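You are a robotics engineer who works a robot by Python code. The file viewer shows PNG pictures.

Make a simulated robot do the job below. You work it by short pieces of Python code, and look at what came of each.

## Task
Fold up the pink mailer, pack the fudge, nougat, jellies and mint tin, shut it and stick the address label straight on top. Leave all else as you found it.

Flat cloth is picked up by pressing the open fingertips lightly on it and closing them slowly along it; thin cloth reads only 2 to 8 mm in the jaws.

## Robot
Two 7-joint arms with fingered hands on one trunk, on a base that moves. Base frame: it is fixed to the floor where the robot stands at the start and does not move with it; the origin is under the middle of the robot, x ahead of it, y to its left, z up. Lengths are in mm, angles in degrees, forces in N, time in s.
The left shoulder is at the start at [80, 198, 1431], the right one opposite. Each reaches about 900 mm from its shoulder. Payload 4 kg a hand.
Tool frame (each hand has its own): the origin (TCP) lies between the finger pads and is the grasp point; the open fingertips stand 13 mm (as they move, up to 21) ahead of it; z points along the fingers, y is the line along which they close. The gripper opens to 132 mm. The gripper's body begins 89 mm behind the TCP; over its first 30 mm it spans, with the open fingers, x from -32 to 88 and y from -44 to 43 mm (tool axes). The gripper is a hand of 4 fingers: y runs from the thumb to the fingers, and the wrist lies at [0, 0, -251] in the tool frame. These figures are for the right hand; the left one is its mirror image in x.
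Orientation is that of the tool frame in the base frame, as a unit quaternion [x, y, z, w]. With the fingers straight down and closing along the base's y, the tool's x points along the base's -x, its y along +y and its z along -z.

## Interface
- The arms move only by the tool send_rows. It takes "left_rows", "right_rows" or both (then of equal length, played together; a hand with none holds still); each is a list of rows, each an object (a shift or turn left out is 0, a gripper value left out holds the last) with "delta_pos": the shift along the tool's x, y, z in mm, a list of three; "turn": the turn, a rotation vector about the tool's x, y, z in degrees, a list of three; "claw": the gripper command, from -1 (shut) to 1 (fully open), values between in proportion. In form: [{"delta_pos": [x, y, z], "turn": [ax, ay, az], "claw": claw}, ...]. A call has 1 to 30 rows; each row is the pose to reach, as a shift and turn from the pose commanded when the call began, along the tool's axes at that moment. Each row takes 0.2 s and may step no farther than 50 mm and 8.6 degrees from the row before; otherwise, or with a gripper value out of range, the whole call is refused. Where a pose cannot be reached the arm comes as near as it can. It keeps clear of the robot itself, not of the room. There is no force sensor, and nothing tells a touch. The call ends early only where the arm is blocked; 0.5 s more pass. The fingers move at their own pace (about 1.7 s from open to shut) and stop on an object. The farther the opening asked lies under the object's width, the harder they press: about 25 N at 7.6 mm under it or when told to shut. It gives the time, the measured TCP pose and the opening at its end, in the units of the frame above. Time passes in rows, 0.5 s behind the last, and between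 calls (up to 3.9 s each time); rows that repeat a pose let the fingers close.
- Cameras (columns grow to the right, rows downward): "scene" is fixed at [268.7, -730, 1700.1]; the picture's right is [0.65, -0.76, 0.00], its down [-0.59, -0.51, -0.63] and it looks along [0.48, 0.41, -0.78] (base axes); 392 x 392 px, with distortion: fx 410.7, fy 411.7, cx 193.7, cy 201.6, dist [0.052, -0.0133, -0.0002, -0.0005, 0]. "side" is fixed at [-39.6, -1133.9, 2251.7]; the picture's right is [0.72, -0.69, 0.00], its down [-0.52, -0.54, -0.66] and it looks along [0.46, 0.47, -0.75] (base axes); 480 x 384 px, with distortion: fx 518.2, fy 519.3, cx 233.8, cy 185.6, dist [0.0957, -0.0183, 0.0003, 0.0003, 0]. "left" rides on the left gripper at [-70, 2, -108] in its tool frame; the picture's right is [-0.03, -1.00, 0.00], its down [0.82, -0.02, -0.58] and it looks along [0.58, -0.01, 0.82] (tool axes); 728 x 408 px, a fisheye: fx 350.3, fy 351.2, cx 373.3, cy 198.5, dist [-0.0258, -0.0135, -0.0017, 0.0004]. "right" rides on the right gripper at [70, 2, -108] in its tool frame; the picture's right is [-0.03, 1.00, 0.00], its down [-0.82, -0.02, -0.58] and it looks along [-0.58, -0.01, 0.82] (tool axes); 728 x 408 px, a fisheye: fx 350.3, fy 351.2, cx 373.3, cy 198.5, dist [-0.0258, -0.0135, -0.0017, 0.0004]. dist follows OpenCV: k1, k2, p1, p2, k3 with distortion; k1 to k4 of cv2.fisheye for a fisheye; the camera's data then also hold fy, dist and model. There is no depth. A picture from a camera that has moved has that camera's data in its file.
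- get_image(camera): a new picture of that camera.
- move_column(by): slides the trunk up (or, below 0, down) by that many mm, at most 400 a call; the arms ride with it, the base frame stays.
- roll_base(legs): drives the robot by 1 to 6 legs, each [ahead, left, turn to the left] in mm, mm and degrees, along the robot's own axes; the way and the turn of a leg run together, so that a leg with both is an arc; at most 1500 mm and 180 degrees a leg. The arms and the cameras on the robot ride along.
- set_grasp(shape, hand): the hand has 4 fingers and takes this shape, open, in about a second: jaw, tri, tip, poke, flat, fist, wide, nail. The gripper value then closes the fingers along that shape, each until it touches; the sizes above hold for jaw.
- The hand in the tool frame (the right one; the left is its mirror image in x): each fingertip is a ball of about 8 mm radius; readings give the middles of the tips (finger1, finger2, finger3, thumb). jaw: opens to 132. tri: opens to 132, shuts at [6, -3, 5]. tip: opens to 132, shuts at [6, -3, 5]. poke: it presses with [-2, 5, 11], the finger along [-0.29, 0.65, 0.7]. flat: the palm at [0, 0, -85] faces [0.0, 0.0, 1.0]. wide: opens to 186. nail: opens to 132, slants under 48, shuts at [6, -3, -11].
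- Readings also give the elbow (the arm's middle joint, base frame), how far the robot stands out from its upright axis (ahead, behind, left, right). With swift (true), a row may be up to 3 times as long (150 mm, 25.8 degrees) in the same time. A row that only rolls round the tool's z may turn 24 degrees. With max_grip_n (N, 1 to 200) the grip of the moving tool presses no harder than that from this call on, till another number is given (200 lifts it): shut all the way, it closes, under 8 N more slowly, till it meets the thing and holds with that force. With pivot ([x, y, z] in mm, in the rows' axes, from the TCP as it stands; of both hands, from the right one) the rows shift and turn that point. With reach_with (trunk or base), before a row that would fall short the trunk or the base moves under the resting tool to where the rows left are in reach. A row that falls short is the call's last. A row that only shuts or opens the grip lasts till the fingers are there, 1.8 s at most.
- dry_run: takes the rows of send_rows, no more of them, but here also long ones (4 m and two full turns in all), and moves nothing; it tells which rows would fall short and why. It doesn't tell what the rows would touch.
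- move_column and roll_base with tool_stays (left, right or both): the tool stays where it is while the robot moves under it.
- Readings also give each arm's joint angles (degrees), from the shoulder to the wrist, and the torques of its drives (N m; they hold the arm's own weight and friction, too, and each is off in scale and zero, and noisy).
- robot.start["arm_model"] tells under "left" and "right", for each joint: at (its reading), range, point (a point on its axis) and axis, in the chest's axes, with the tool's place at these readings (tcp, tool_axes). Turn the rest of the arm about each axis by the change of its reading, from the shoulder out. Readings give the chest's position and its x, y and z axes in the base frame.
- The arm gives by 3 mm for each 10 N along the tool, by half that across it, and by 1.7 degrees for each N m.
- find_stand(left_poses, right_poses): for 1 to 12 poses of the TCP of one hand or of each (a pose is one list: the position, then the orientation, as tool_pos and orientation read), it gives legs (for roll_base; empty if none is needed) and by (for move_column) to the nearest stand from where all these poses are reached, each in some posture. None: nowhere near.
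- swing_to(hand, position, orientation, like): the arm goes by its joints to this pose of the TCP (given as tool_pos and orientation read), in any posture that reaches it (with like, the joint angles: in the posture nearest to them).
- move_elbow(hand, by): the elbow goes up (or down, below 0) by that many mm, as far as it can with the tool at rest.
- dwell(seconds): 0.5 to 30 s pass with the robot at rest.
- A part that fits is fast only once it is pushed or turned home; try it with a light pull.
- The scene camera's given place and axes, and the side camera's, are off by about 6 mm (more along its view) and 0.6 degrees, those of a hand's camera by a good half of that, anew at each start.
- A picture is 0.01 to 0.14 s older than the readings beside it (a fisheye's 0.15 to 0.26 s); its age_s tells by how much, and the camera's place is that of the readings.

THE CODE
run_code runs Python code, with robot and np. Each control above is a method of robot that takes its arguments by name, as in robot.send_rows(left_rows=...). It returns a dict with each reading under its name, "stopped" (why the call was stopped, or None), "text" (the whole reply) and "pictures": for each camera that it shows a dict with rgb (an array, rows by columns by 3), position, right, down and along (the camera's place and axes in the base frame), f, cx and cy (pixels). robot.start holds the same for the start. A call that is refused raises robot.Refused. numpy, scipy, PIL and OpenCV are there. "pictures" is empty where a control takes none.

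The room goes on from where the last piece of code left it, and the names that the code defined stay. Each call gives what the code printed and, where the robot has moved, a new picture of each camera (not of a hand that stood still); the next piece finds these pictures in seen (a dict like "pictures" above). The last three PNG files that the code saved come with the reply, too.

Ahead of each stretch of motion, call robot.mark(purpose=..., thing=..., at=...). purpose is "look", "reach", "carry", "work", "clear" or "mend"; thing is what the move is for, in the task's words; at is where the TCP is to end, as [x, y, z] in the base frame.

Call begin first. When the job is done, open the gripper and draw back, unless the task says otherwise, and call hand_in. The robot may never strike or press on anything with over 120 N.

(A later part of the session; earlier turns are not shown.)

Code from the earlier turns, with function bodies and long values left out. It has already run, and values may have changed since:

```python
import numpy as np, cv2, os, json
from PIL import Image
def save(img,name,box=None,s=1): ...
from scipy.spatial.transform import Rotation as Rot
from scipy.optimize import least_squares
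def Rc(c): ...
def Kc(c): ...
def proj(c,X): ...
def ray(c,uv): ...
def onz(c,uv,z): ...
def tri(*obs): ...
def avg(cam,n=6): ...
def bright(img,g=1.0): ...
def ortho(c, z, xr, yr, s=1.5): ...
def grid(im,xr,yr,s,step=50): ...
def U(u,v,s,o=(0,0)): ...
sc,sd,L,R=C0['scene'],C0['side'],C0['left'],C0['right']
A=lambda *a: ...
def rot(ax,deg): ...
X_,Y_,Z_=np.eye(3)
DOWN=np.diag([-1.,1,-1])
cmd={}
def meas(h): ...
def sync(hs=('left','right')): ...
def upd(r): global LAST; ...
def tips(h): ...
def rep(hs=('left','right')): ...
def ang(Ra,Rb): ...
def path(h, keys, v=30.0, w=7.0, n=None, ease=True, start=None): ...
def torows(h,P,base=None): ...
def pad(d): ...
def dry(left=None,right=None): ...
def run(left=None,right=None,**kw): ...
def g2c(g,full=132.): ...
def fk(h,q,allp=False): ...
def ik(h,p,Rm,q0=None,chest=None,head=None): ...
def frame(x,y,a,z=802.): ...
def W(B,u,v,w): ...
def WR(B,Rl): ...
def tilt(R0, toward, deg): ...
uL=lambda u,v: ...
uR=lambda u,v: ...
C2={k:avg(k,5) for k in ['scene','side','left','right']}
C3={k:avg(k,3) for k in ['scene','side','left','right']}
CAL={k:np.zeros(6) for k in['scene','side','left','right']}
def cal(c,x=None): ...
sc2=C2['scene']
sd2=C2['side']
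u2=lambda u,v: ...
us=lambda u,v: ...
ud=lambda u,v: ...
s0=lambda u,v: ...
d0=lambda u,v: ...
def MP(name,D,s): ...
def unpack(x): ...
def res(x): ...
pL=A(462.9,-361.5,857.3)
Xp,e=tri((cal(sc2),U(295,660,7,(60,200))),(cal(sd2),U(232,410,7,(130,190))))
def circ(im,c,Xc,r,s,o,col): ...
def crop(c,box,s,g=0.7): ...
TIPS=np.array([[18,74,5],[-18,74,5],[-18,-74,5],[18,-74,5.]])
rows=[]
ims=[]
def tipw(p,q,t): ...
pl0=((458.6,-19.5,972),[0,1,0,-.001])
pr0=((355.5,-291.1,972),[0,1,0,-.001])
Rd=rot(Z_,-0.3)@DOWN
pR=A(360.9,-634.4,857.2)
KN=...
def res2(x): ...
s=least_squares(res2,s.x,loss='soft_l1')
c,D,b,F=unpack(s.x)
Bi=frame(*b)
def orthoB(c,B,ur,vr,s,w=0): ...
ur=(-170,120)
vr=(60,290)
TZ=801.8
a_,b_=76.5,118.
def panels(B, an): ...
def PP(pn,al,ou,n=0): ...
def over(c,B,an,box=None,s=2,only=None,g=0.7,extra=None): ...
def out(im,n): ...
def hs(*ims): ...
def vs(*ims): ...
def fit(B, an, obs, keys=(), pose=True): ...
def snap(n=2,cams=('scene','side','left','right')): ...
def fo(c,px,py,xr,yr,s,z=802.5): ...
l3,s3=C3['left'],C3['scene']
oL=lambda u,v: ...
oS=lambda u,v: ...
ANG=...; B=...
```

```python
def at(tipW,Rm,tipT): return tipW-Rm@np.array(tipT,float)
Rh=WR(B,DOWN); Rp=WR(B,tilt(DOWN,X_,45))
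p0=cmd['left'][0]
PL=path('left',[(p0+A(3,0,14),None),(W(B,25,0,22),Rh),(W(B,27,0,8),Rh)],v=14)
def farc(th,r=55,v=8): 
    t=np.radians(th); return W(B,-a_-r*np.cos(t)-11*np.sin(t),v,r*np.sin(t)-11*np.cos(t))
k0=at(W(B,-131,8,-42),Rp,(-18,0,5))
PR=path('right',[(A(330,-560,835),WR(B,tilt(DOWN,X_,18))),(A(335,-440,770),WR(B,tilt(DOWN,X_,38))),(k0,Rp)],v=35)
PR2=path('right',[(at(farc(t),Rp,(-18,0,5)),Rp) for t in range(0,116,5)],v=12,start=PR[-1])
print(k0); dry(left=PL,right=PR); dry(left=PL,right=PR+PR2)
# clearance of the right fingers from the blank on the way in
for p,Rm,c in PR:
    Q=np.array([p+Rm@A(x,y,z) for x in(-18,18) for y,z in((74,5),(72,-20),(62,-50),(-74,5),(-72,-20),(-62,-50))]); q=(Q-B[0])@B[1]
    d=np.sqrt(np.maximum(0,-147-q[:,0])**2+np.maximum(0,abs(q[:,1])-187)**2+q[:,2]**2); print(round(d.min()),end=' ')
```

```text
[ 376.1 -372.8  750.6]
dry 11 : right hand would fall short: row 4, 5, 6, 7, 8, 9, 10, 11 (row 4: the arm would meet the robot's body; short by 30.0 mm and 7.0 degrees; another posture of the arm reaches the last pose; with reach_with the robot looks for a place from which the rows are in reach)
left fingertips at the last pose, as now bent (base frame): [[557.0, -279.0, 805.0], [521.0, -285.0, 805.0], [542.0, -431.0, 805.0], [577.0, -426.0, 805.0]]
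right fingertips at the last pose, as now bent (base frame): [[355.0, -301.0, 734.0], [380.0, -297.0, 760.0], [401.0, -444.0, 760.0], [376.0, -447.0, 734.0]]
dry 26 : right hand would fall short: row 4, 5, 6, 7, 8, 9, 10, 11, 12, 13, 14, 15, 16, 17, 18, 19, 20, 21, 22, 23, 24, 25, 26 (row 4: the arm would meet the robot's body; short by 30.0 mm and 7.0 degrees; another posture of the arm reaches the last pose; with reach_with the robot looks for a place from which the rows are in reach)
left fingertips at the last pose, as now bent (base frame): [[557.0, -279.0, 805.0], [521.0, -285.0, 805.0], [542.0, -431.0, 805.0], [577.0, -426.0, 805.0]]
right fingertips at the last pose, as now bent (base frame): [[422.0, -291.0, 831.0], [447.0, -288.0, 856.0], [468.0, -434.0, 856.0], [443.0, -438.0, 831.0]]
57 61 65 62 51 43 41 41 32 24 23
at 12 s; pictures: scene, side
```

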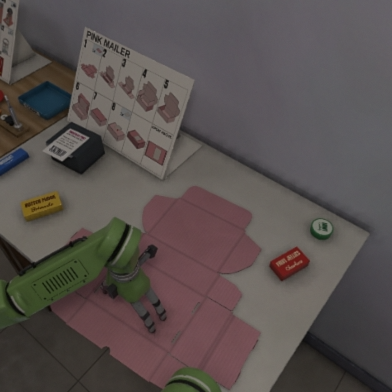

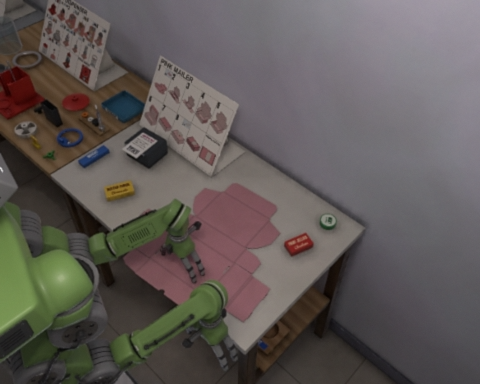

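```python
import io,contextlib
def ok(left=None,right=None):
    with contextlib.redirect_stdout(io.StringIO()): r=dry(left,right)
    return r['text'].split('\n')[0][:260]
for tl,mid in[(45,[(A(350,-560,830),5),(A(345,-430,775),25)]),(45,[(A(345,-600,770),5),(A(345,-480,735),25)]),(35,[(A(345,-560,830),5),(A(345,-430,760),22)])]:
    Rq=WR(B,tilt(DOWN,X_,tl)); k0=at(W(B,-131,8,-42 if tl==45 else -55),Rq,(-18,0,5))
    PR=path('right',[(p,WR(B,tilt(DOWN,X_,t))) for p,t in mid]+[(k0,Rq)],v=35)
    PR2=path('right',[(at(farc(t),Rq,(-18,0,5)),Rq) for t in range(0,116,5)],v=12,start=PR[-1])
    print(tl,len(PR),ok(PL,PR+PR2))
```

```text
45 12 every row is in reach
45 12 right hand would fall short: row 6, 7, 8, 9, 10, 11, 12, 13, 14, 15, 16, 17, 18, 19, 20, 21, 22, 23, 24, 25, 26, 27 (row 6: the arm would meet the robot's body; short by 34.0 mm and 5.0 degrees; another posture of the arm reaches the last pose; with reach_with
35 11 every row is in reach
at 12 s; pictures: scene, side
```

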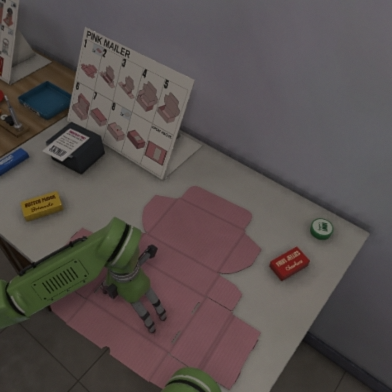

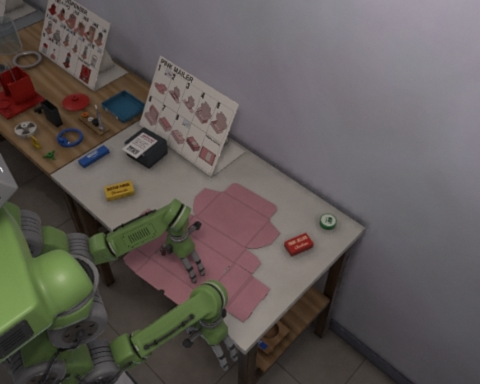

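```python
def onplane(c,uv,p,n): d=ray(c,uv); return c['position']+d*((p-c['position'])@n)/(d@n)
pl,Rl=meas('left'); r3=cal(C3['right'])
for nm,uv,xo in[('tip',(1030,340),18),('DIP',(1077,380),27),('PIP',(1155,457),28),('base',(1250,555),18)]:
    Xp=onplane(r3,U(*uv,3,(280,150)),pl+Rl@A(xo,0,0),Rl[:,0]); print(nm,Rl.T@(Xp-pl))
# own camera: joint discs on the near side faces
for nm,uv,xo in[('DIP',(335,285),-27),('PIP',(283,402),-28)]:
    p,Rm=A(458.6,-19.5,972),DOWN
    Xp=onplane(cal(L),U(*uv,2),p+Rm@A(xo,0,0),Rm[:,0]); print('own',nm,Rm.T@(Xp-p))
```

```text
tip [ 18.  -75.9   4.4]
DIP [ 27.  -77.3 -20.3]
PIP [ 28.  -66.  -52.1]
base [ 18.  -35.8 -88. ]
own DIP [-27.   67.1 -18.1]
own PIP [-28.   55.6 -50.8]
at 12 s; pictures: none, as the robot has not moved
```

```python
def finger(gap):
    tip=A(gap/2+8,5); dip=A(gap/2+7,-19); m=A(33,-98); d=dip-m; D_=min(np.linalg.norm(d),87.9); e=d/np.linalg.norm(d)
    x=(54**2-34**2+D_**2)/(2*D_); y=np.sqrt(max(0,54**2-x*x)); pip=m+x*e+y*A(e[1],-e[0])
    o=[]
    for a,b,n,r0,r1 in[(tip,dip,4,8,9.5),(dip,pip,4,9.5,11),(pip,m,6,11,12)]:
        for t in np.arange(n)/n: o.append((*(a+(b-a)*t),r0+(r1-r0)*t))
    return o
def spheres(h,c,full=132.):
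    gap=(c+1)/2*full; o=[]
    for y,z,r in finger(gap):
        for sx in(18,-18):
            for sy in(1,-1): o.append((sx,sy*y,z,r))
    for z in(-105,-130): o+=[(x,y,z,20) for x in(-14,14) for y in(-26,0,26)]
    m=1 if h=='right' else -1
    o+=[(0,0,-160,40),(0,0,-200,48),(0,0,-250,62),(m*72,0,-118,18),(m*50,0,-140,12),(-m*45,0,-125,16)]
    return np.array(o)
def pdist(pn,Q):
    d=Q-pn[0]; al=d@pn[1]; ou=d@pn[2]; n=d@pn[3]+1.3
    poly=np.array(pn[4],np.float32); e=np.array([max(0,-cv2.pointPolygonTest(poly,(float(x),float(y)),True)) for x,y in zip(al,ou)])
    return np.hypot(e,n)-1.3
TE=frame(432,-696,1.7,799.)
def tdist(Q):
    q=(Q-TE[0])@TE[1]; return np.sqrt(np.maximum(0,-q[:,0])**2+np.maximum(0,-q[:,1])**2+np.maximum(0,q[:,2])**2+np.maximum(0,-30-q[:,2])**2)
def wsph(h,k):
    s=spheres(h,k[2]); return k[0]+s[:,:3]@k[1].T,s[:,3]
def clear(h,P,B,an,skip=(),other=None,pr=True):
    pn={k:v for k,v in panels(B,an).items() if not k.startswith('slot') and k not in skip}; o=[]
    for i,k in enumerate(P):
        Q,r=wsph(h,k); d={n:(pdist(p,Q)-r).min() for n,p in pn.items()}; d['table']=(tdist(Q)-r).min()
        if other is not None:
            Q2,r2=wsph('left' if h=='right' else 'right',other[min(i,len(other)-1)]); d['hand']=(np.linalg.norm(Q[:,None]-Q2[None],axis=2)-r[:,None]-r2[None]).min()
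        n=min(d,key=d.get); o.append('%s:%d'%(n,round(d[n])))
    if pr: print(h,' '.join(o))
    return o
k0=at(W(B,-131,8,-42),Rp,(-18,0,5))
PR=path('right',[(A(345,-560,830),WR(B,tilt(DOWN,X_,5))),(A(338,-430,772),WR(B,tilt(DOWN,X_,25))),(k0,Rp)],v=35)
PR2=path('right',[(at(farc(t),Rp,(-18,0,5)),Rp) for t in range(0,116,5)],v=12,start=PR[-1])
clear('right',PR,B,ANG,other=PL); clear('right',PR2,B,ANG,skip=('F',),other=PL[-1:])
t=ok(PL,PR+PR2); print(t)
if t.startswith('every'):
    robot.mark(purpose='reach',thing="pink mailer's front wall",at=k0.round().tolist())
    run(PL,PR); rep()
```

```text
right FR:50 FR:46 F:40 F:34 F:27 F:24 F:25 F:26 F:22 F:13 F:8 F:6
right table:15 table:14 table:14 table:14 table:16 table:19 table:24 FL:25 table:28 table:25 table:24 table:25 table:25 table:24 base:23
every row is in reach
STOPPED: stopped in row 3 (right hand): the arm was blocked (arm near the robot's body); the commanded pose is now the measured one
clock: 13.0
left_tool_pos: [490.8, -349.0, 817.3]
left_orientation: [-0.016, 1.0, -0.001, -0.001]
left_finger_gap: 132.1
left_shape: jaw
left_fingertips: [[-18.3, 73.9, 6.1], [17.6, 73.5, 5.9], [18.0, -74.5, 4.8], [-17.5, -74.3, 6.0]]
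left_joint angles: [-26.6, 16.6, 9.1, 83.6, 125.5, 140.9, -116.6]
left_joint torques: [1.23, 11.31, 6.95, 3.92, 0.16, 0.06, 0.1]
left_elbow: [220.6, -213.4, 1004.9]
right_tool_pos: [359.7, -621.7, 853.6]
right_orientation: [-0.015, 1.0, 0.001, 0.006]
right_finger_gap: 132.0
right_shape: jaw
right_fingertips: [[17.6, 73.4, 5.0], [-17.8, 73.6, 4.2], [-18.6, -73.9, 5.1], [17.9, -74.4, 4.9]]
right_joint angles: [16.9, -39.4, 58.9, 92.7, 122.4, 145.4, 13.8]
right_joint torques: [0.43, 3.18, 8.85, 7.14, 0.15, 0.05, -0.07]
right_elbow: [70.7, -539.0, 1023.0]
left joints allow a turn about the tool's z of: [60.0, -290.0]
right joints allow a turn about the tool's z of: [170.0, -10.0]
trunk travel left (down, up): [-708.0, 132.0]
robot x, y, heading: [6.0, -343.7, 0.2]
stands out: [582.0, 275.0, 288.0, 362.0]
chest position: [6.4, -346.9, 1298.9]
chest axes: [[1.0, 0.0054, -0.002], [-0.0054, 1.0, 0.001], [0.002, -0.001, 1.0]]
stopped in row 3 (right hand): the arm was blocked (arm near the robot's body); the commanded pose is now the measured one
left p [ 490.8 -349.   817.3] err [0. 0. 0.] rot err [0. 0. 0.] gap 132.1 jaw q [ -26.6   16.6    9.1   83.6  125.5  140.9 -116.6] tq [1.23, 11.31, 6.95, 3.92, 0.16, 0.06, 0.1]
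   tips(tool) [[-18.3, 73.9, 6.1], [17.6, 73.5, 5.9], [18.0, -74.5, 4.8], [-17.5, -74.3, 6.0]]
right p [ 359.7 -621.7  853.6] err [0. 0. 0.] rot err [0. 0. 0.] gap 132.0 jaw q [ 16.9 -39.4  58.9  92.7 122.4 145.4  13.8] tq [0.43, 3.18, 8.85, 7.14, 0.15, 0.05, -0.07]
   tips(tool) [[17.6, 73.4, 5.0], [-17.8, 73.6, 4.2], [-18.6, -73.9, 5.1], [17.9, -74.4, 4.9]]
clock 13.0 base [6.0, -343.7, 0.2] chest [6.4, -346.9, 1298.9]
at 13 s; pictures: scene, right, side
```

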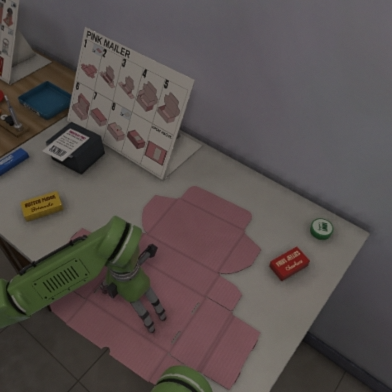

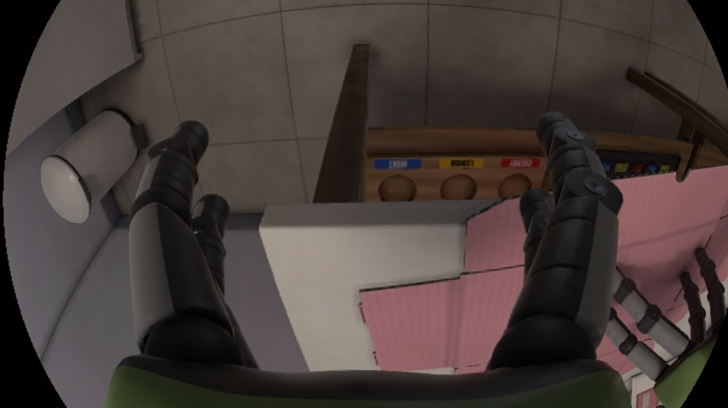

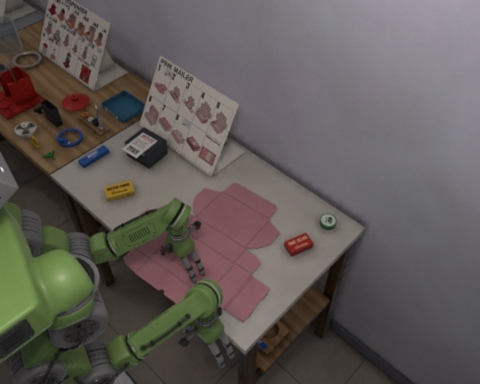

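```python
robot.mark(purpose='mend',thing="room for the right arm at the mailer's front wall",at=cmd['right'][0].round().tolist())
upd(robot.roll_base(legs=[[-80,0,0]],tool_stays='both')); sync(); rep()
p0=cmd['left'][0]
PL=path('left',[(p0+A(5,0,7),None),(W(B,20,0,21),Rh),(W(B,22,0,8),Rh)],v=14)
PR=path('right',[(A(348,-560,822),WR(B,tilt(DOWN,X_,5))),(A(340,-430,770),WR(B,tilt(DOWN,X_,25))),(k0,Rp)],v=30)
clear('right',PR,B,ANG,other=PL); print(ok(PL,PR+PR2))
```

```text
left p [ 490.1 -348.9  816.1] err [0. 0. 0.] rot err [0. 0. 0.] gap 132.1 jaw q [ -22.8   33.1    2.8   65.9  134.9  127.2 -111. ] tq [1.04, 14.32, 7.48, 4.37, 0.09, 0.04, 0.07]
   tips(tool) [[-18.3, 73.9, 6.1], [17.6, 73.5, 5.9], [18.0, -74.5, 4.8], [-17.5, -74.3, 6.0]]
right p [ 358.  -623.3  852.2] err [0. 0. 0.] rot err [0. 0. 0.] gap 132.0 jaw q [ 13.3 -21.9  55.3  78.9 122.5 145.2  17.6] tq [0.56, 6.77, 10.58, 7.28, 0.15, 0.12, -0.11]
   tips(tool) [[17.6, 73.4, 5.0], [-17.8, 73.6, 4.2], [-18.6, -73.9, 5.1], [17.9, -74.4, 4.9]]
clock 15.4 base [-76.5, -345.5, 0.2] chest [-73.3, -346.7, 1298.8]
right FR:46 FR:41 F:33 F:28 F:24 F:23 F:24 F:25 F:21 F:13 F:8 F:6
every row is in reach
at 15 s; pictures: scene, side
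```

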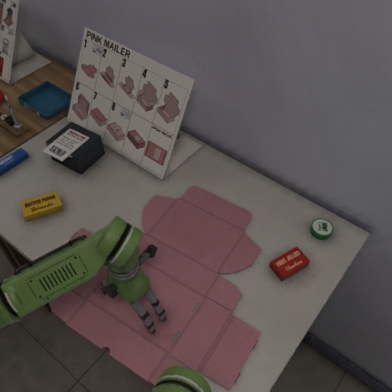

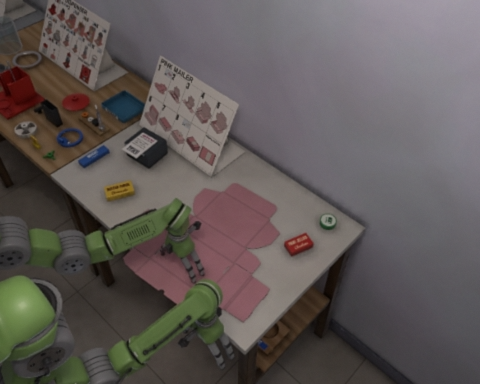

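```python
robot.mark(purpose='reach',thing="pink mailer's front wall",at=k0.round().tolist())
run(PL,PR); rep()
C=snap(1)
out(hs(over(C['left'],B,ANG,s=1.3),over(C['right'],B,ANG,s=1.3)),'a.png')
```

```text
left p [ 545.9 -357.1  815.4] err [ 1.1 -0.   5.6] rot err [ 0.   0.  -0.1] gap 131.7 jaw q [-21.4  51.1  -5.5  44.6 144.7 109.6 -96.4] tq [1.98, 15.0, 6.3, 3.0, -0.05, -0.58, 0.08]
   tips(tool) [[-17.7, 74.0, 5.3], [18.5, 74.1, 4.1], [18.0, -74.5, 4.8], [-18.9, -74.1, 4.9]]
right p [ 374.3 -370.7  752.5] err [-1.8  2.1  1.9] rot err [ 0.1 -0.   0.2] gap 132.0 jaw q [-37.1 -23.9  13.9  98.4 137.4  58.9 113.7] tq [1.07, 2.67, 6.48, 7.84, -0.15, -0.64, -0.04]
   tips(tool) [[17.6, 73.4, 5.0], [-17.8, 73.6, 4.2], [-18.6, -73.9, 5.1], [17.9, -74.4, 4.9]]
clock 18.1 base [-76.5, -345.5, 0.2] chest [-74.2, -347.0, 1299.4]
at 18 s; pictures: scene, right, left, side, a.png
```

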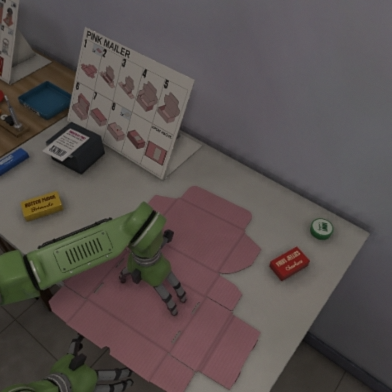

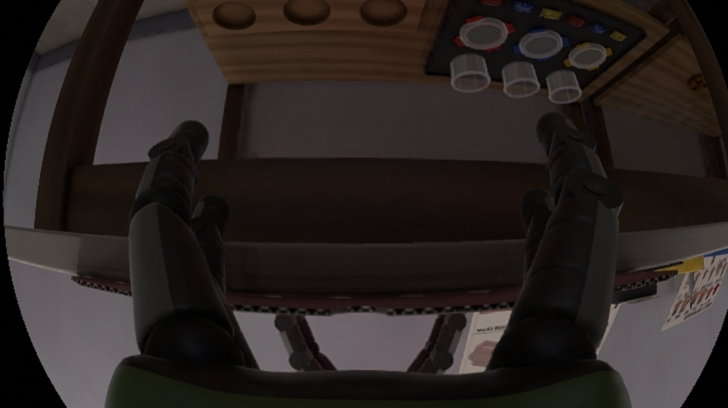

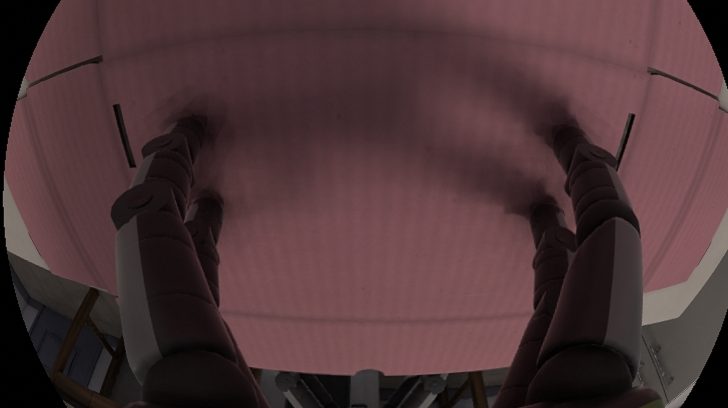

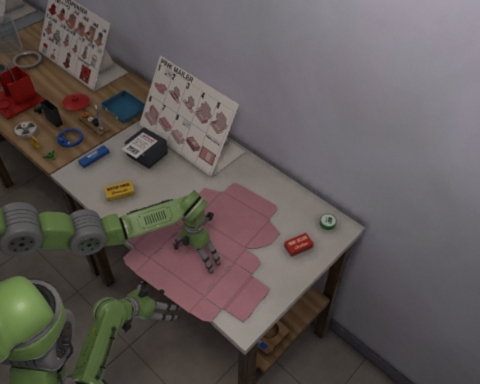

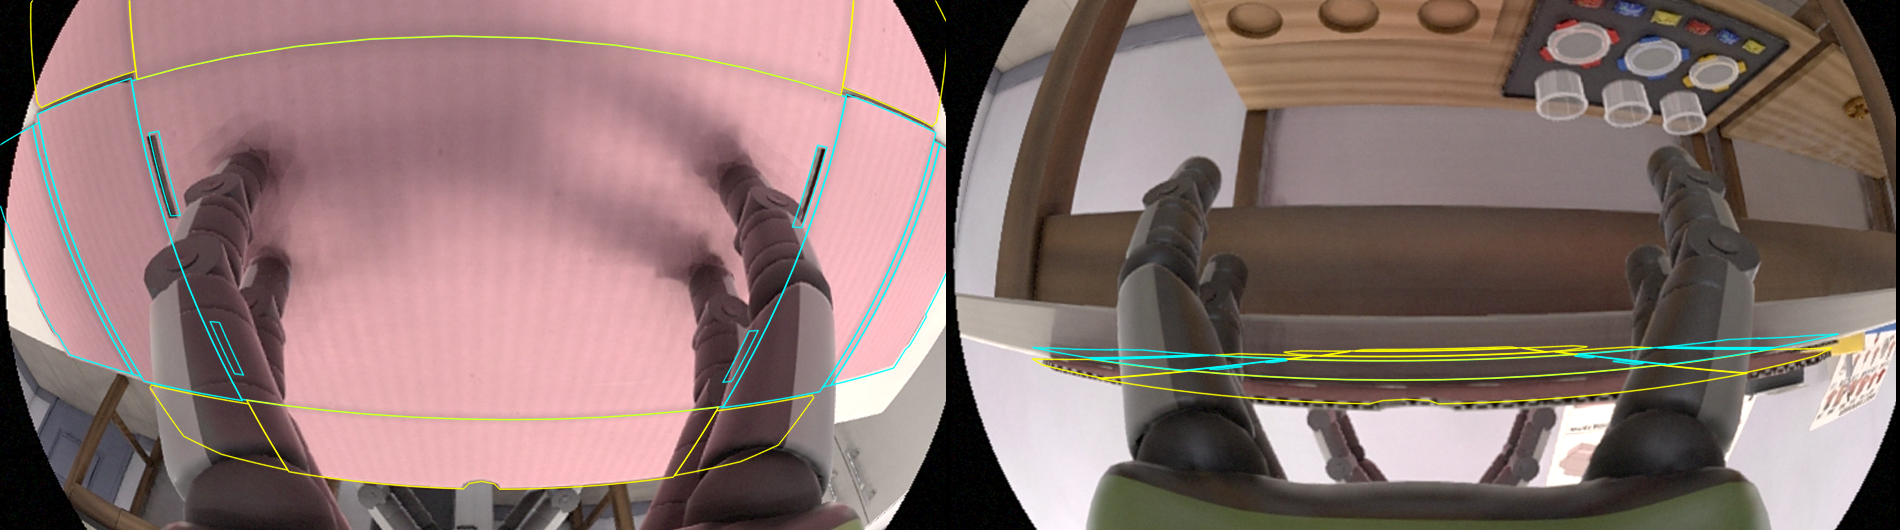

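```python
sync(['right'])
PR2=path('right',[(at(farc(t),Rp,(-18,0,5)),Rp) for t in range(0,116,5)],v=12)
robot.mark(purpose='work',thing="pink mailer's front wall",at=PR2[-1][0].round().tolist())
run(right=PR2); rep()
C=snap(1); ANG['F']=115
out(hs(over(C['left'],B,ANG,s=1.3),over(C['right'],B,ANG,s=1.3)),'a.png')
```

```text
left p [ 547.2 -357.1  814.2] err [ 2.4 -0.   4.4] rot err [ 0.  -0.2 -0.2] gap 131.3 jaw q [-21.4  51.1  -5.5  44.6 144.6 109.4 -96.5] tq [0.76, 13.41, 5.58, 2.64, 0.4, 0.27, 0.14]
   tips(tool) [[-17.6, 75.2, 5.2], [17.4, 73.0, 6.2], [17.5, -72.7, 5.3], [-19.2, -74.3, 5.9]]
right p [ 443.7 -365.1  848. ] err [ 0.5 -1.8  0.9] rot err [ 0.  -0.3 -0.2] gap 132.0 jaw q [-30.3 -18.1  23.7 100.5 140.9  75.6  93.2] tq [1.35, 7.53, 9.19, 8.03, -0.24, -1.17, -0.02]
   tips(tool) [[17.6, 73.4, 5.0], [-18.2, 76.5, 4.9], [-17.9, -74.8, 5.8], [17.9, -74.4, 4.9]]
clock 21.6 base [-76.5, -345.5, 0.2] chest [-73.7, -346.7, 1299.4]
at 22 s; pictures: scene, right, side, a.png
```

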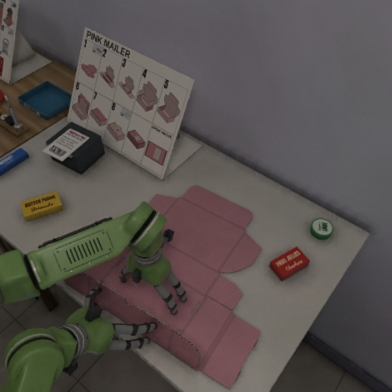

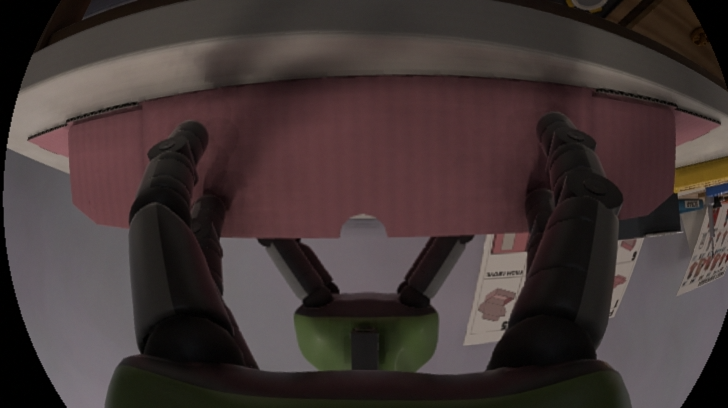

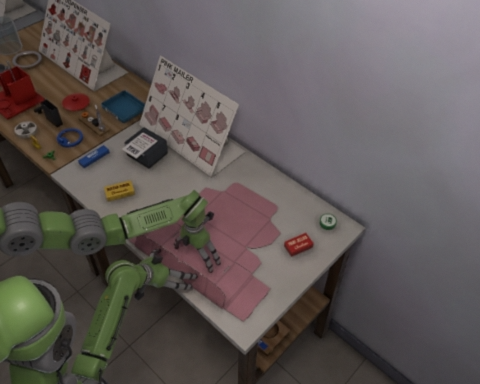

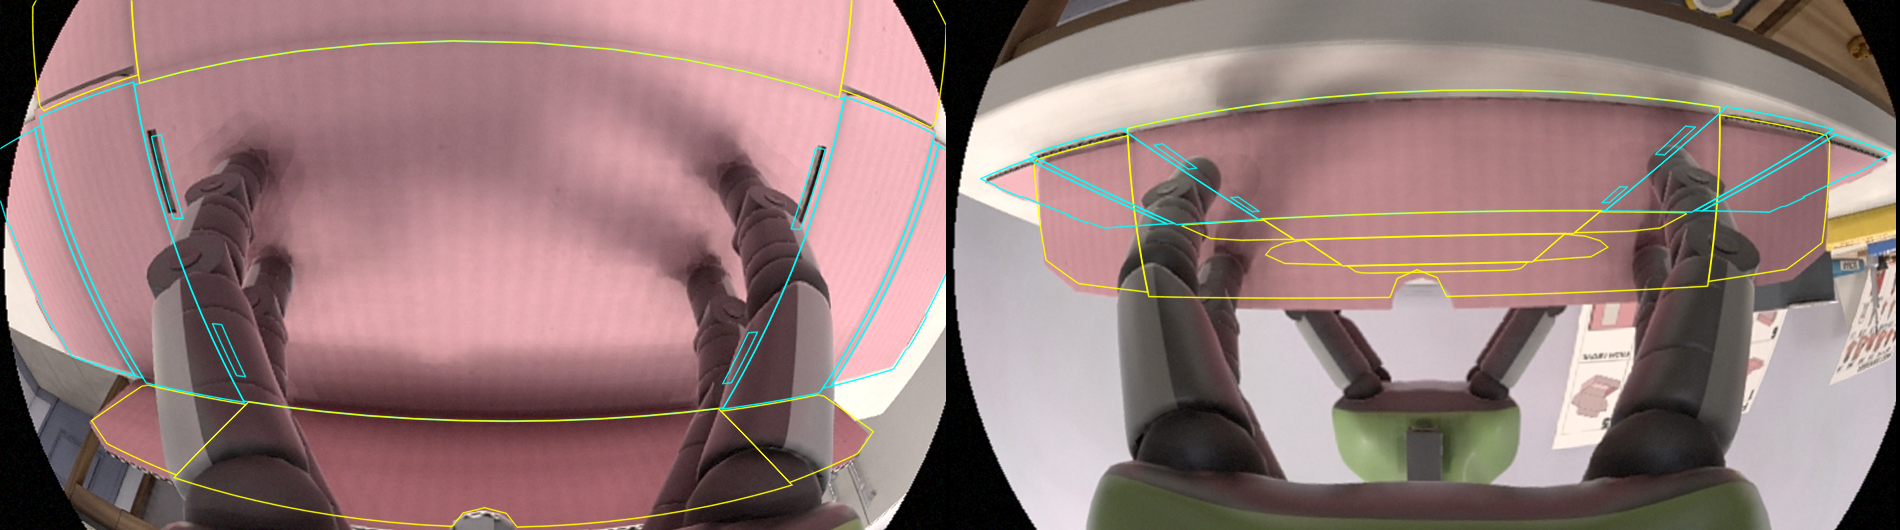

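```python
C4=C
PR3=path('right',[(at(farc(t),Rp,(-18,0,5)),Rp) for t in (100,85,70)],v=12)
robot.mark(purpose='clear',thing="pink mailer's front wall",at=PR3[-1][0].round().tolist())
run(right=PR3); rep()
C=snap(2); ANG['F']=90
out(hs(over(C['left'],B,ANG,s=1.3),over(C['right'],B,ANG,s=1.3)),'a.png')
out(over(C['scene'],B,ANG,(40,240,260,392),5),'b.png')
```

```text
left p [ 547.2 -357.   813.9] err [2.4 0.1 4.1] rot err [ 0.  -0.2 -0.2] gap 131.1 jaw q [-21.4  51.1  -5.4  44.6 144.6 109.5 -96.5] tq [1.02, 14.14, 5.7, 2.45, 0.43, 0.07, 0.2]
   tips(tool) [[-17.7, 73.6, 4.6], [17.5, 74.0, 4.5], [18.2, -73.8, 5.2], [-18.5, -74.5, 5.2]]
right p [ 401.9 -372.   840.4] err [ 0.7 -2.7 -0.1] rot err [ 0.  -0.2 -0.3] gap 131.3 jaw q [-33.9 -24.9  23.  106.1 138.3  75.2  97.7] tq [0.79, 4.15, 8.16, 8.02, -0.15, -0.71, -0.08]
   tips(tool) [[17.6, 73.4, 5.0], [-18.0, 72.7, 4.6], [-18.3, -74.2, 4.5], [17.9, -74.4, 4.9]]
clock 23.8 base [-76.5, -345.5, 0.2] chest [-73.9, -346.5, 1297.2]
at 24 s; pictures: scene, right, side, a.png, b.png
```

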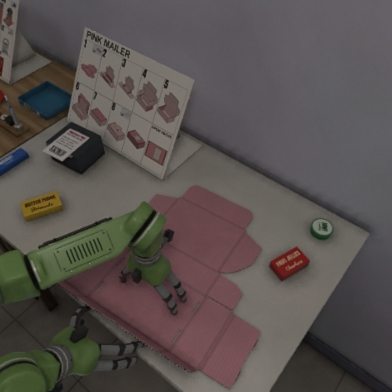

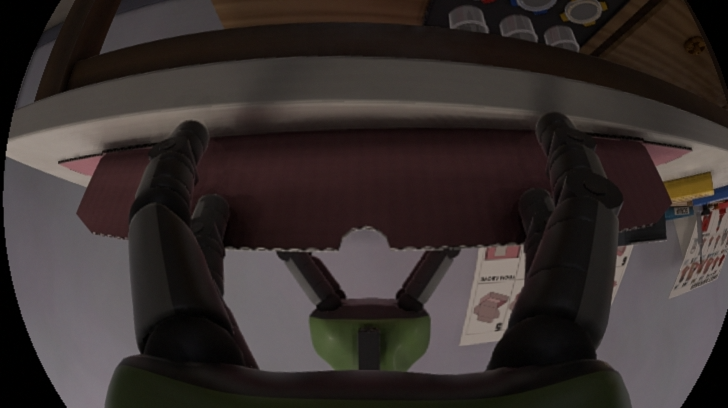

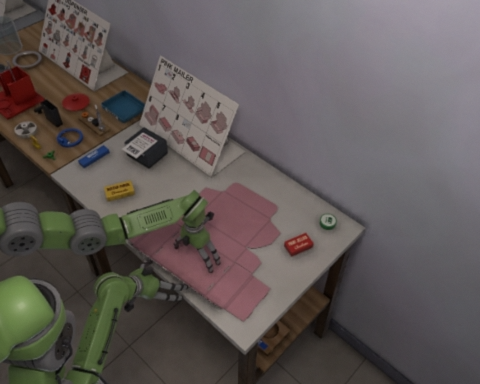

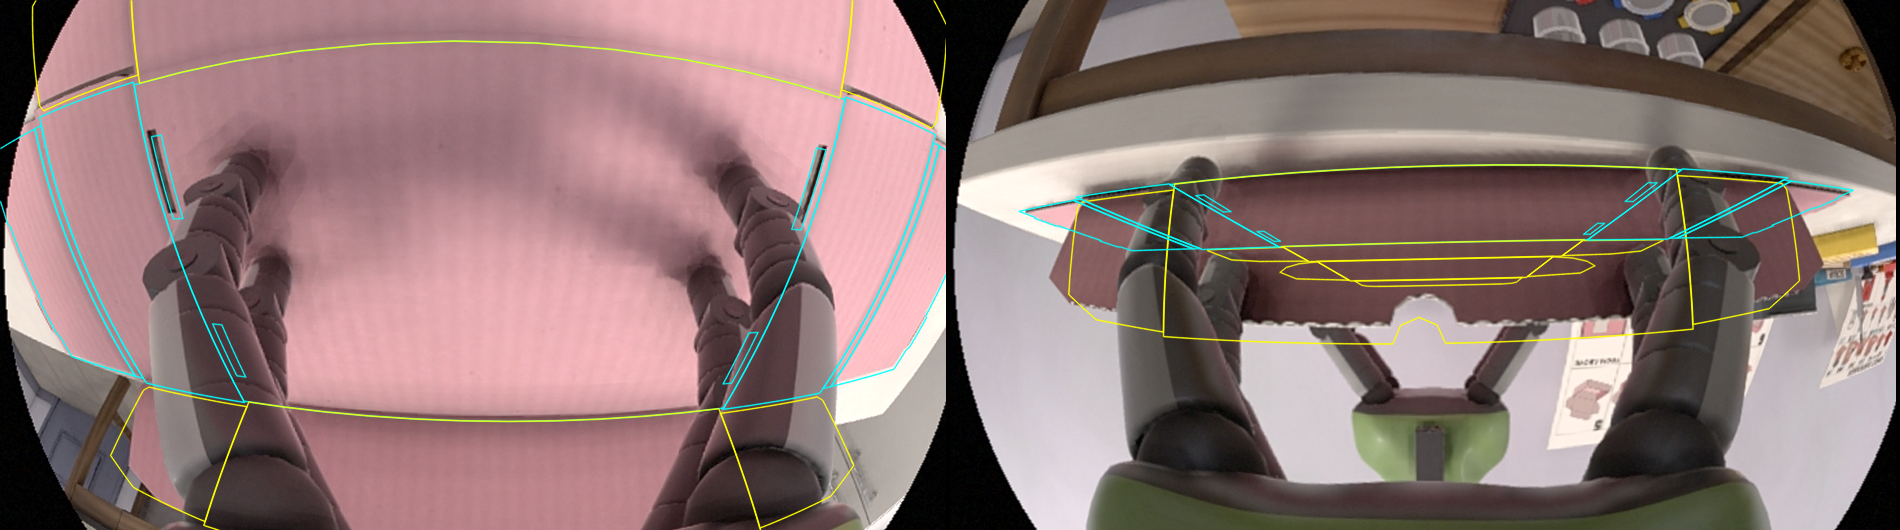

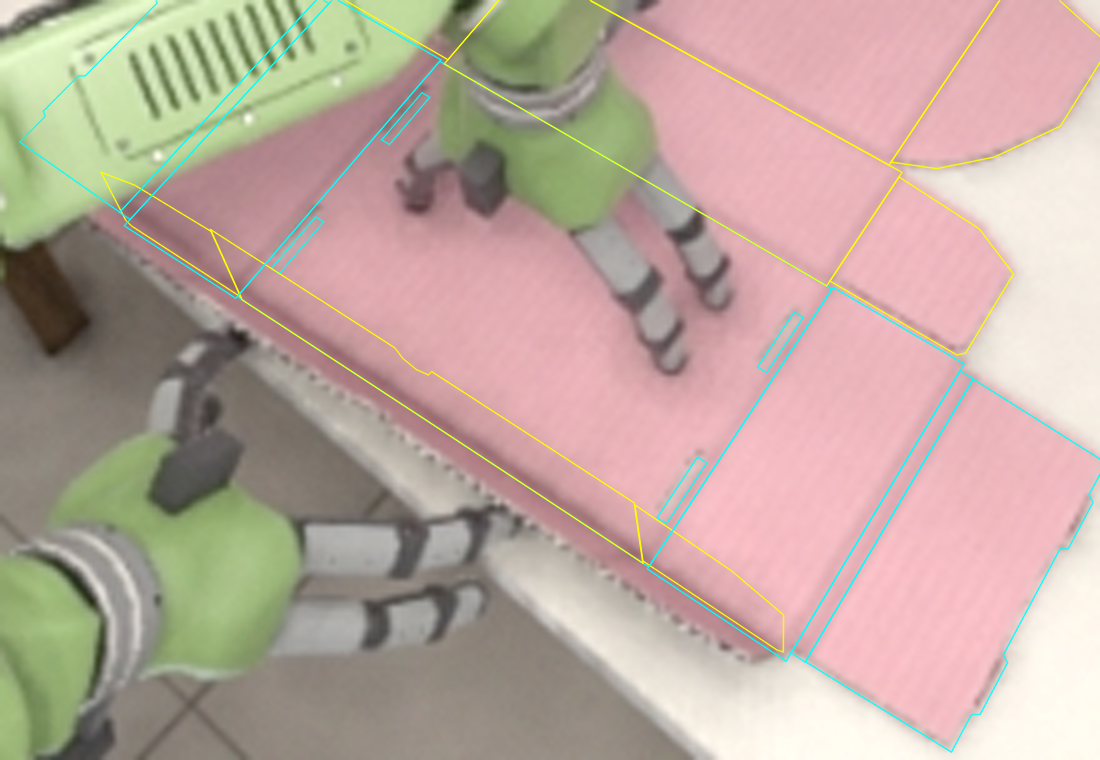

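```python
def ov(u,v,s=1.3,x0=0): return U(u-x0,v,s)
B,ANG=fit(B,ANG,[(C['left'],ov(152,130),'base',111.5,57),(C['left'],ov(822,144),'base',-111.5,57),(C['left'],ov(132,72),'base',116,77.5),(C['left'],ov(843,90),'base',-116,77.5),
 (C['right'],ov(1391,325,x0=950),'F',-10,70.5),(C['right'],ov(1457,323,x0=950),'F',10,70.5),(C['right'],ov(1049,279,x0=950),'FR',53,72),(C['right'],ov(1823,268,x0=950),'FL',53,72),
 (C['scene'],U(750,660,5,(40,240)),'FR',53,72)],keys=['F'])
pn=panels(B,ANG); print((tips('right')-pn['F'][0])@pn['F'][3],(tips('right')-pn['F'][0])@pn['F'][2])
fit(B,ANG,[(C4['right'],ov(1392,309,x0=950),'F',-10,70.5),(C4['right'],ov(1449,309,x0=950),'F',10,70.5),(C4['right'],ov(1046,266,x0=950),'FR',53,72),(C4['left'],ov(92,428),'FL',53,72)],keys=['F'],pose=False)
out(crop(C['right'],(150,110,600,290),4),'a.png')
```

```text
fit [ 525.2 -357.8    7.6] {'F': 65.6} res [2.7 2.4 0.6 2.4 0.3 3.2 2.5 2.4 0.2]
[-42.3  -9.1  -8.5 -42.2] [44.  57.  57.  43.7]
fit [ 525.2 -357.8    7.6] {'F': 105.2} res [2.  4.3 6.6 1.6]
at 24 s; pictures: a.png
```

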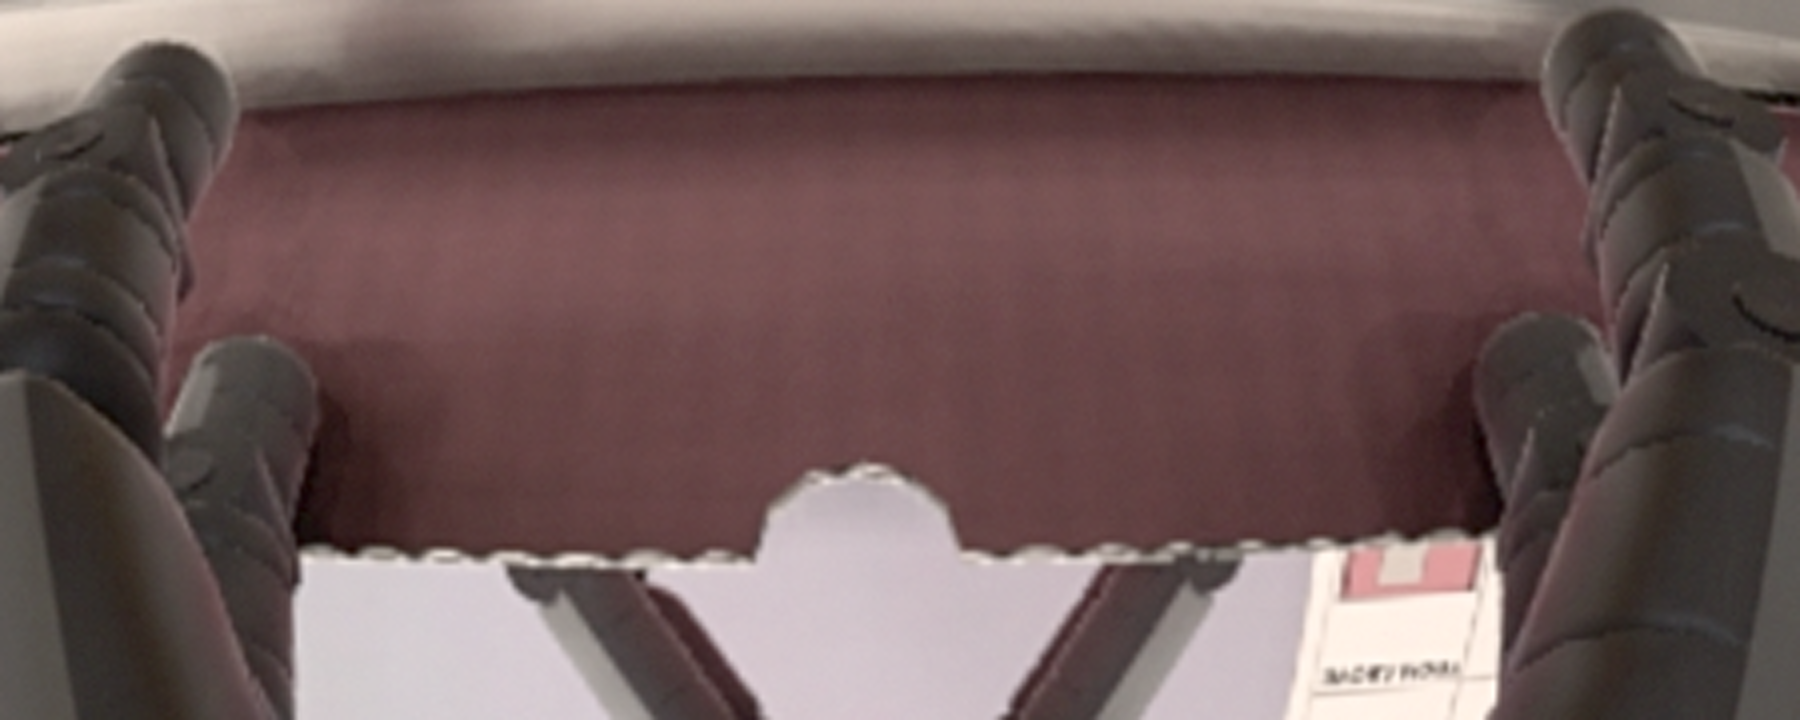

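```python
sync(['right'])
PR3=path('right',[(at(farc(t),Rp,(-18,0,5)),Rp) for t in (60,48)],v=12)
robot.mark(purpose='clear',thing="pink mailer's front wall",at=PR3[-1][0].round().tolist())
run(right=PR3); rep(['right'])
C=snap(2)
out(vs(*[over(C['right'],B,{**ANG,'F':t},(30,100,728,320),2.4,only=('F','FL','FR')) for t in(60,50)]),'a.png')
```

```text
right p [ 386.6 -366.9  824.6] err [-1.   1.2 -1.5] rot err [0.1 0.1 0.2] gap 131.5 jaw q [-36.  -26.1  21.5 106.1 137.5  72.9 101.3] tq [0.32, 4.0, 7.12, 7.59, -0.24, -0.69, -0.05]
   tips(tool) [[17.6, 73.4, 5.0], [-17.7, 74.1, 3.9], [-18.3, -74.2, 4.5], [17.9, -74.4, 4.9]]
clock 24.9 base [-76.5, -345.5, 0.2] chest [-74.2, -346.3, 1297.2]
at 25 s; pictures: scene, right, side, a.png
```

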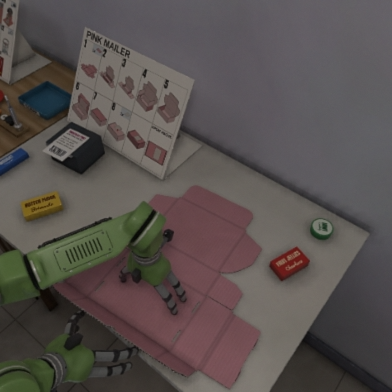

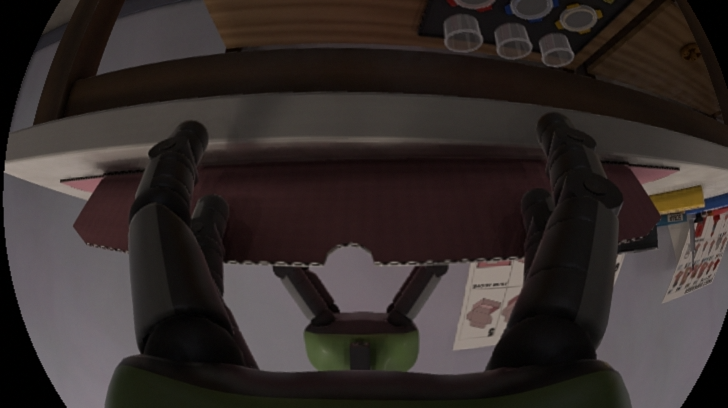

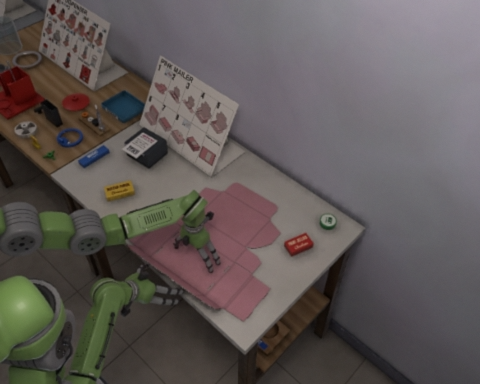

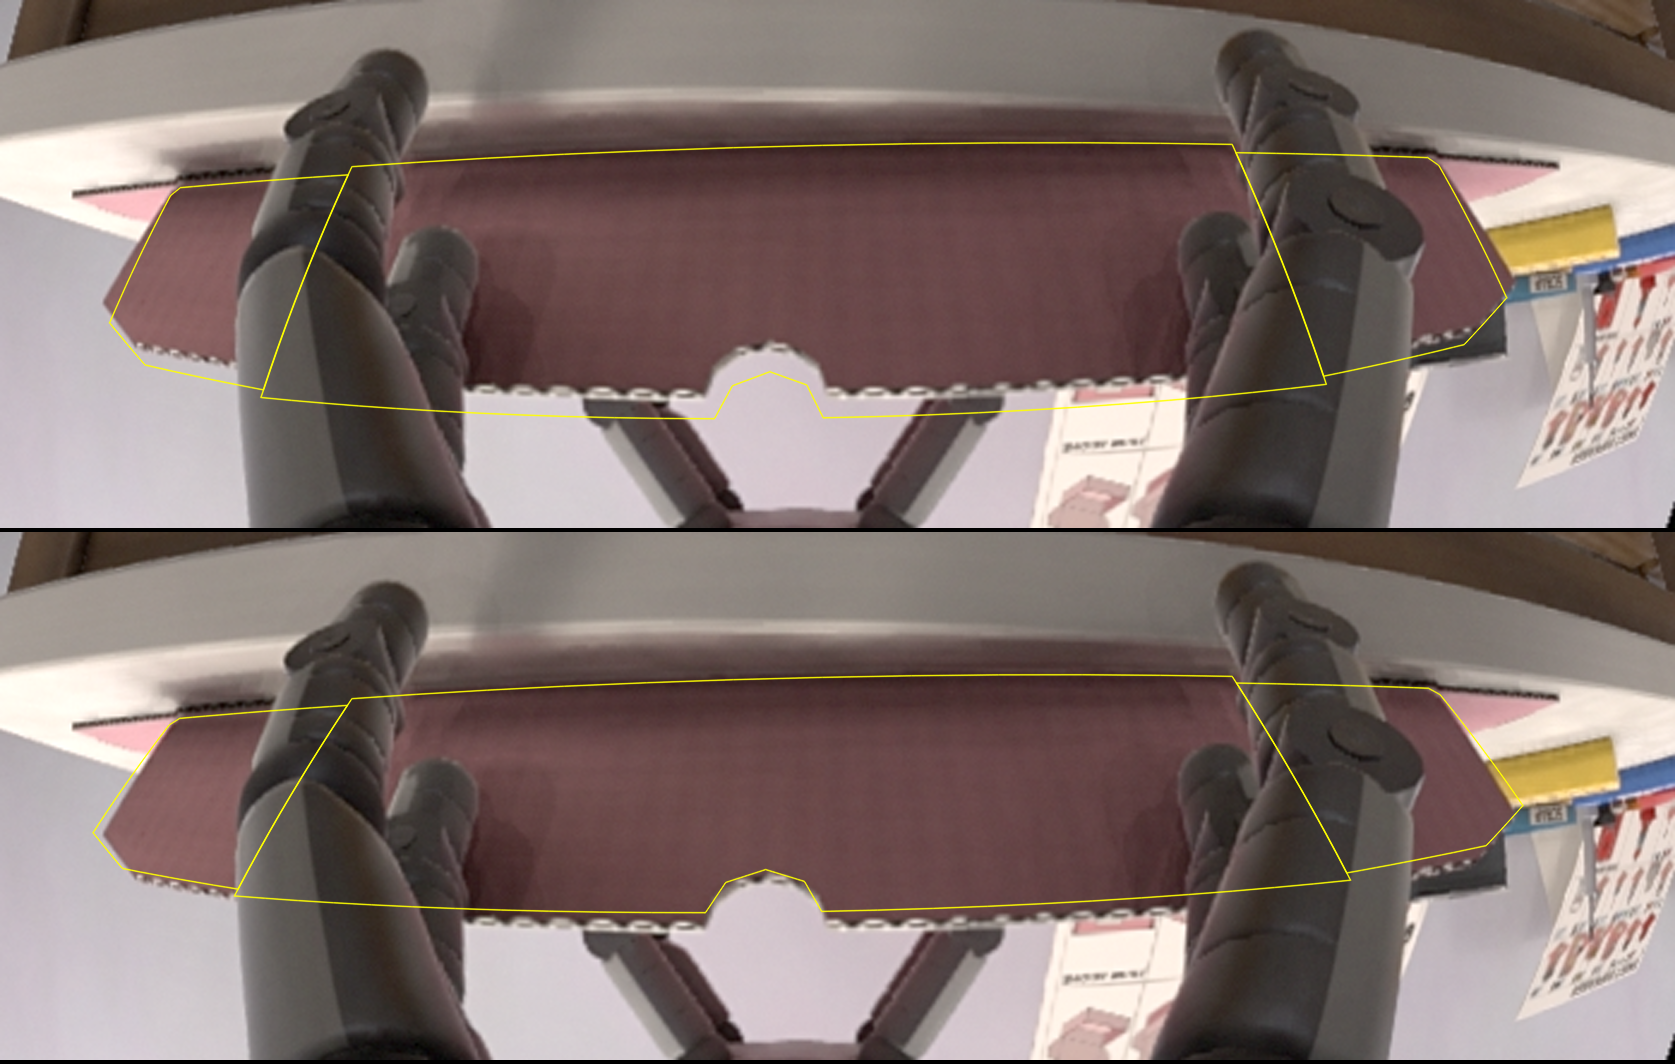

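```python
sync(['right'])
def Rt(t): return WR(B,tilt(DOWN,X_,t))
def fkey(t): 
    Rq=Rt(np.interp(t,[90,150],[45,27])); return (at(farc(t,r=54),Rq,(-18,0,5)),Rq)
PR2=path('right',[fkey(t) for t in range(55,151,5)],v=13)
clear('right',PR2,B,ANG,skip=('F','FL','FR'),other=[meas('left')+(1.,)])
print(clear('left',[meas('left')+(1.,)],B,{**ANG,'F':150},skip=('base',)))
t=ok(None,PR2); print(t)
if t.startswith('every'):
    robot.mark(purpose='work',thing="pink mailer's front wall",at=PR2[-1][0].round().tolist())
    run(right=PR2); rep()
    C=snap(1); C5=C
    out(hs(over(C['left'],B,{**ANG,'F':147},s=1.3),over(C['right'],B,{**ANG,'F':147},s=1.3)),'a.png')
```

```text
right table:28 table:25 table:23 table:23 table:26 base:26 base:20 base:14 base:12
left table:2
['table:2']
every row is in reach
left p [ 546.9 -357.   814. ] err [2.1 0.1 4.2] rot err [-0.1 -0.4 -0.1] gap 130.5 jaw q [-21.4  51.   -5.5  44.6 144.7 109.3 -96.3] tq [0.93, 14.29, 5.71, 2.53, 0.45, 0.28, 0.14]
   tips(tool) [[-17.7, 73.6, 4.6], [17.5, 74.0, 4.5], [17.4, -74.7, 5.9], [-18.0, -74.4, 5.4]]
right p [ 470.3 -355.1  839.6] err [-0.8  1.8  5. ] rot err [-0.1 -0.6 -0. ] gap 131.8 jaw q [-26.   -4.1  28.8  85.1 140.1 100.6  76.6] tq [0.88, 9.22, 8.05, 5.15, 0.08, -0.73, -0.07]
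   tips(tool) [[17.6, 73.4, 5.0], [-17.4, 75.6, 5.5], [-17.8, -75.5, 5.1], [17.9, -74.4, 4.9]]
clock 27.2 base [-76.5, -345.5, 0.2] chest [-74.4, -346.3, 1299.2]
at 27 s; pictures: scene, right, side, a.png
```

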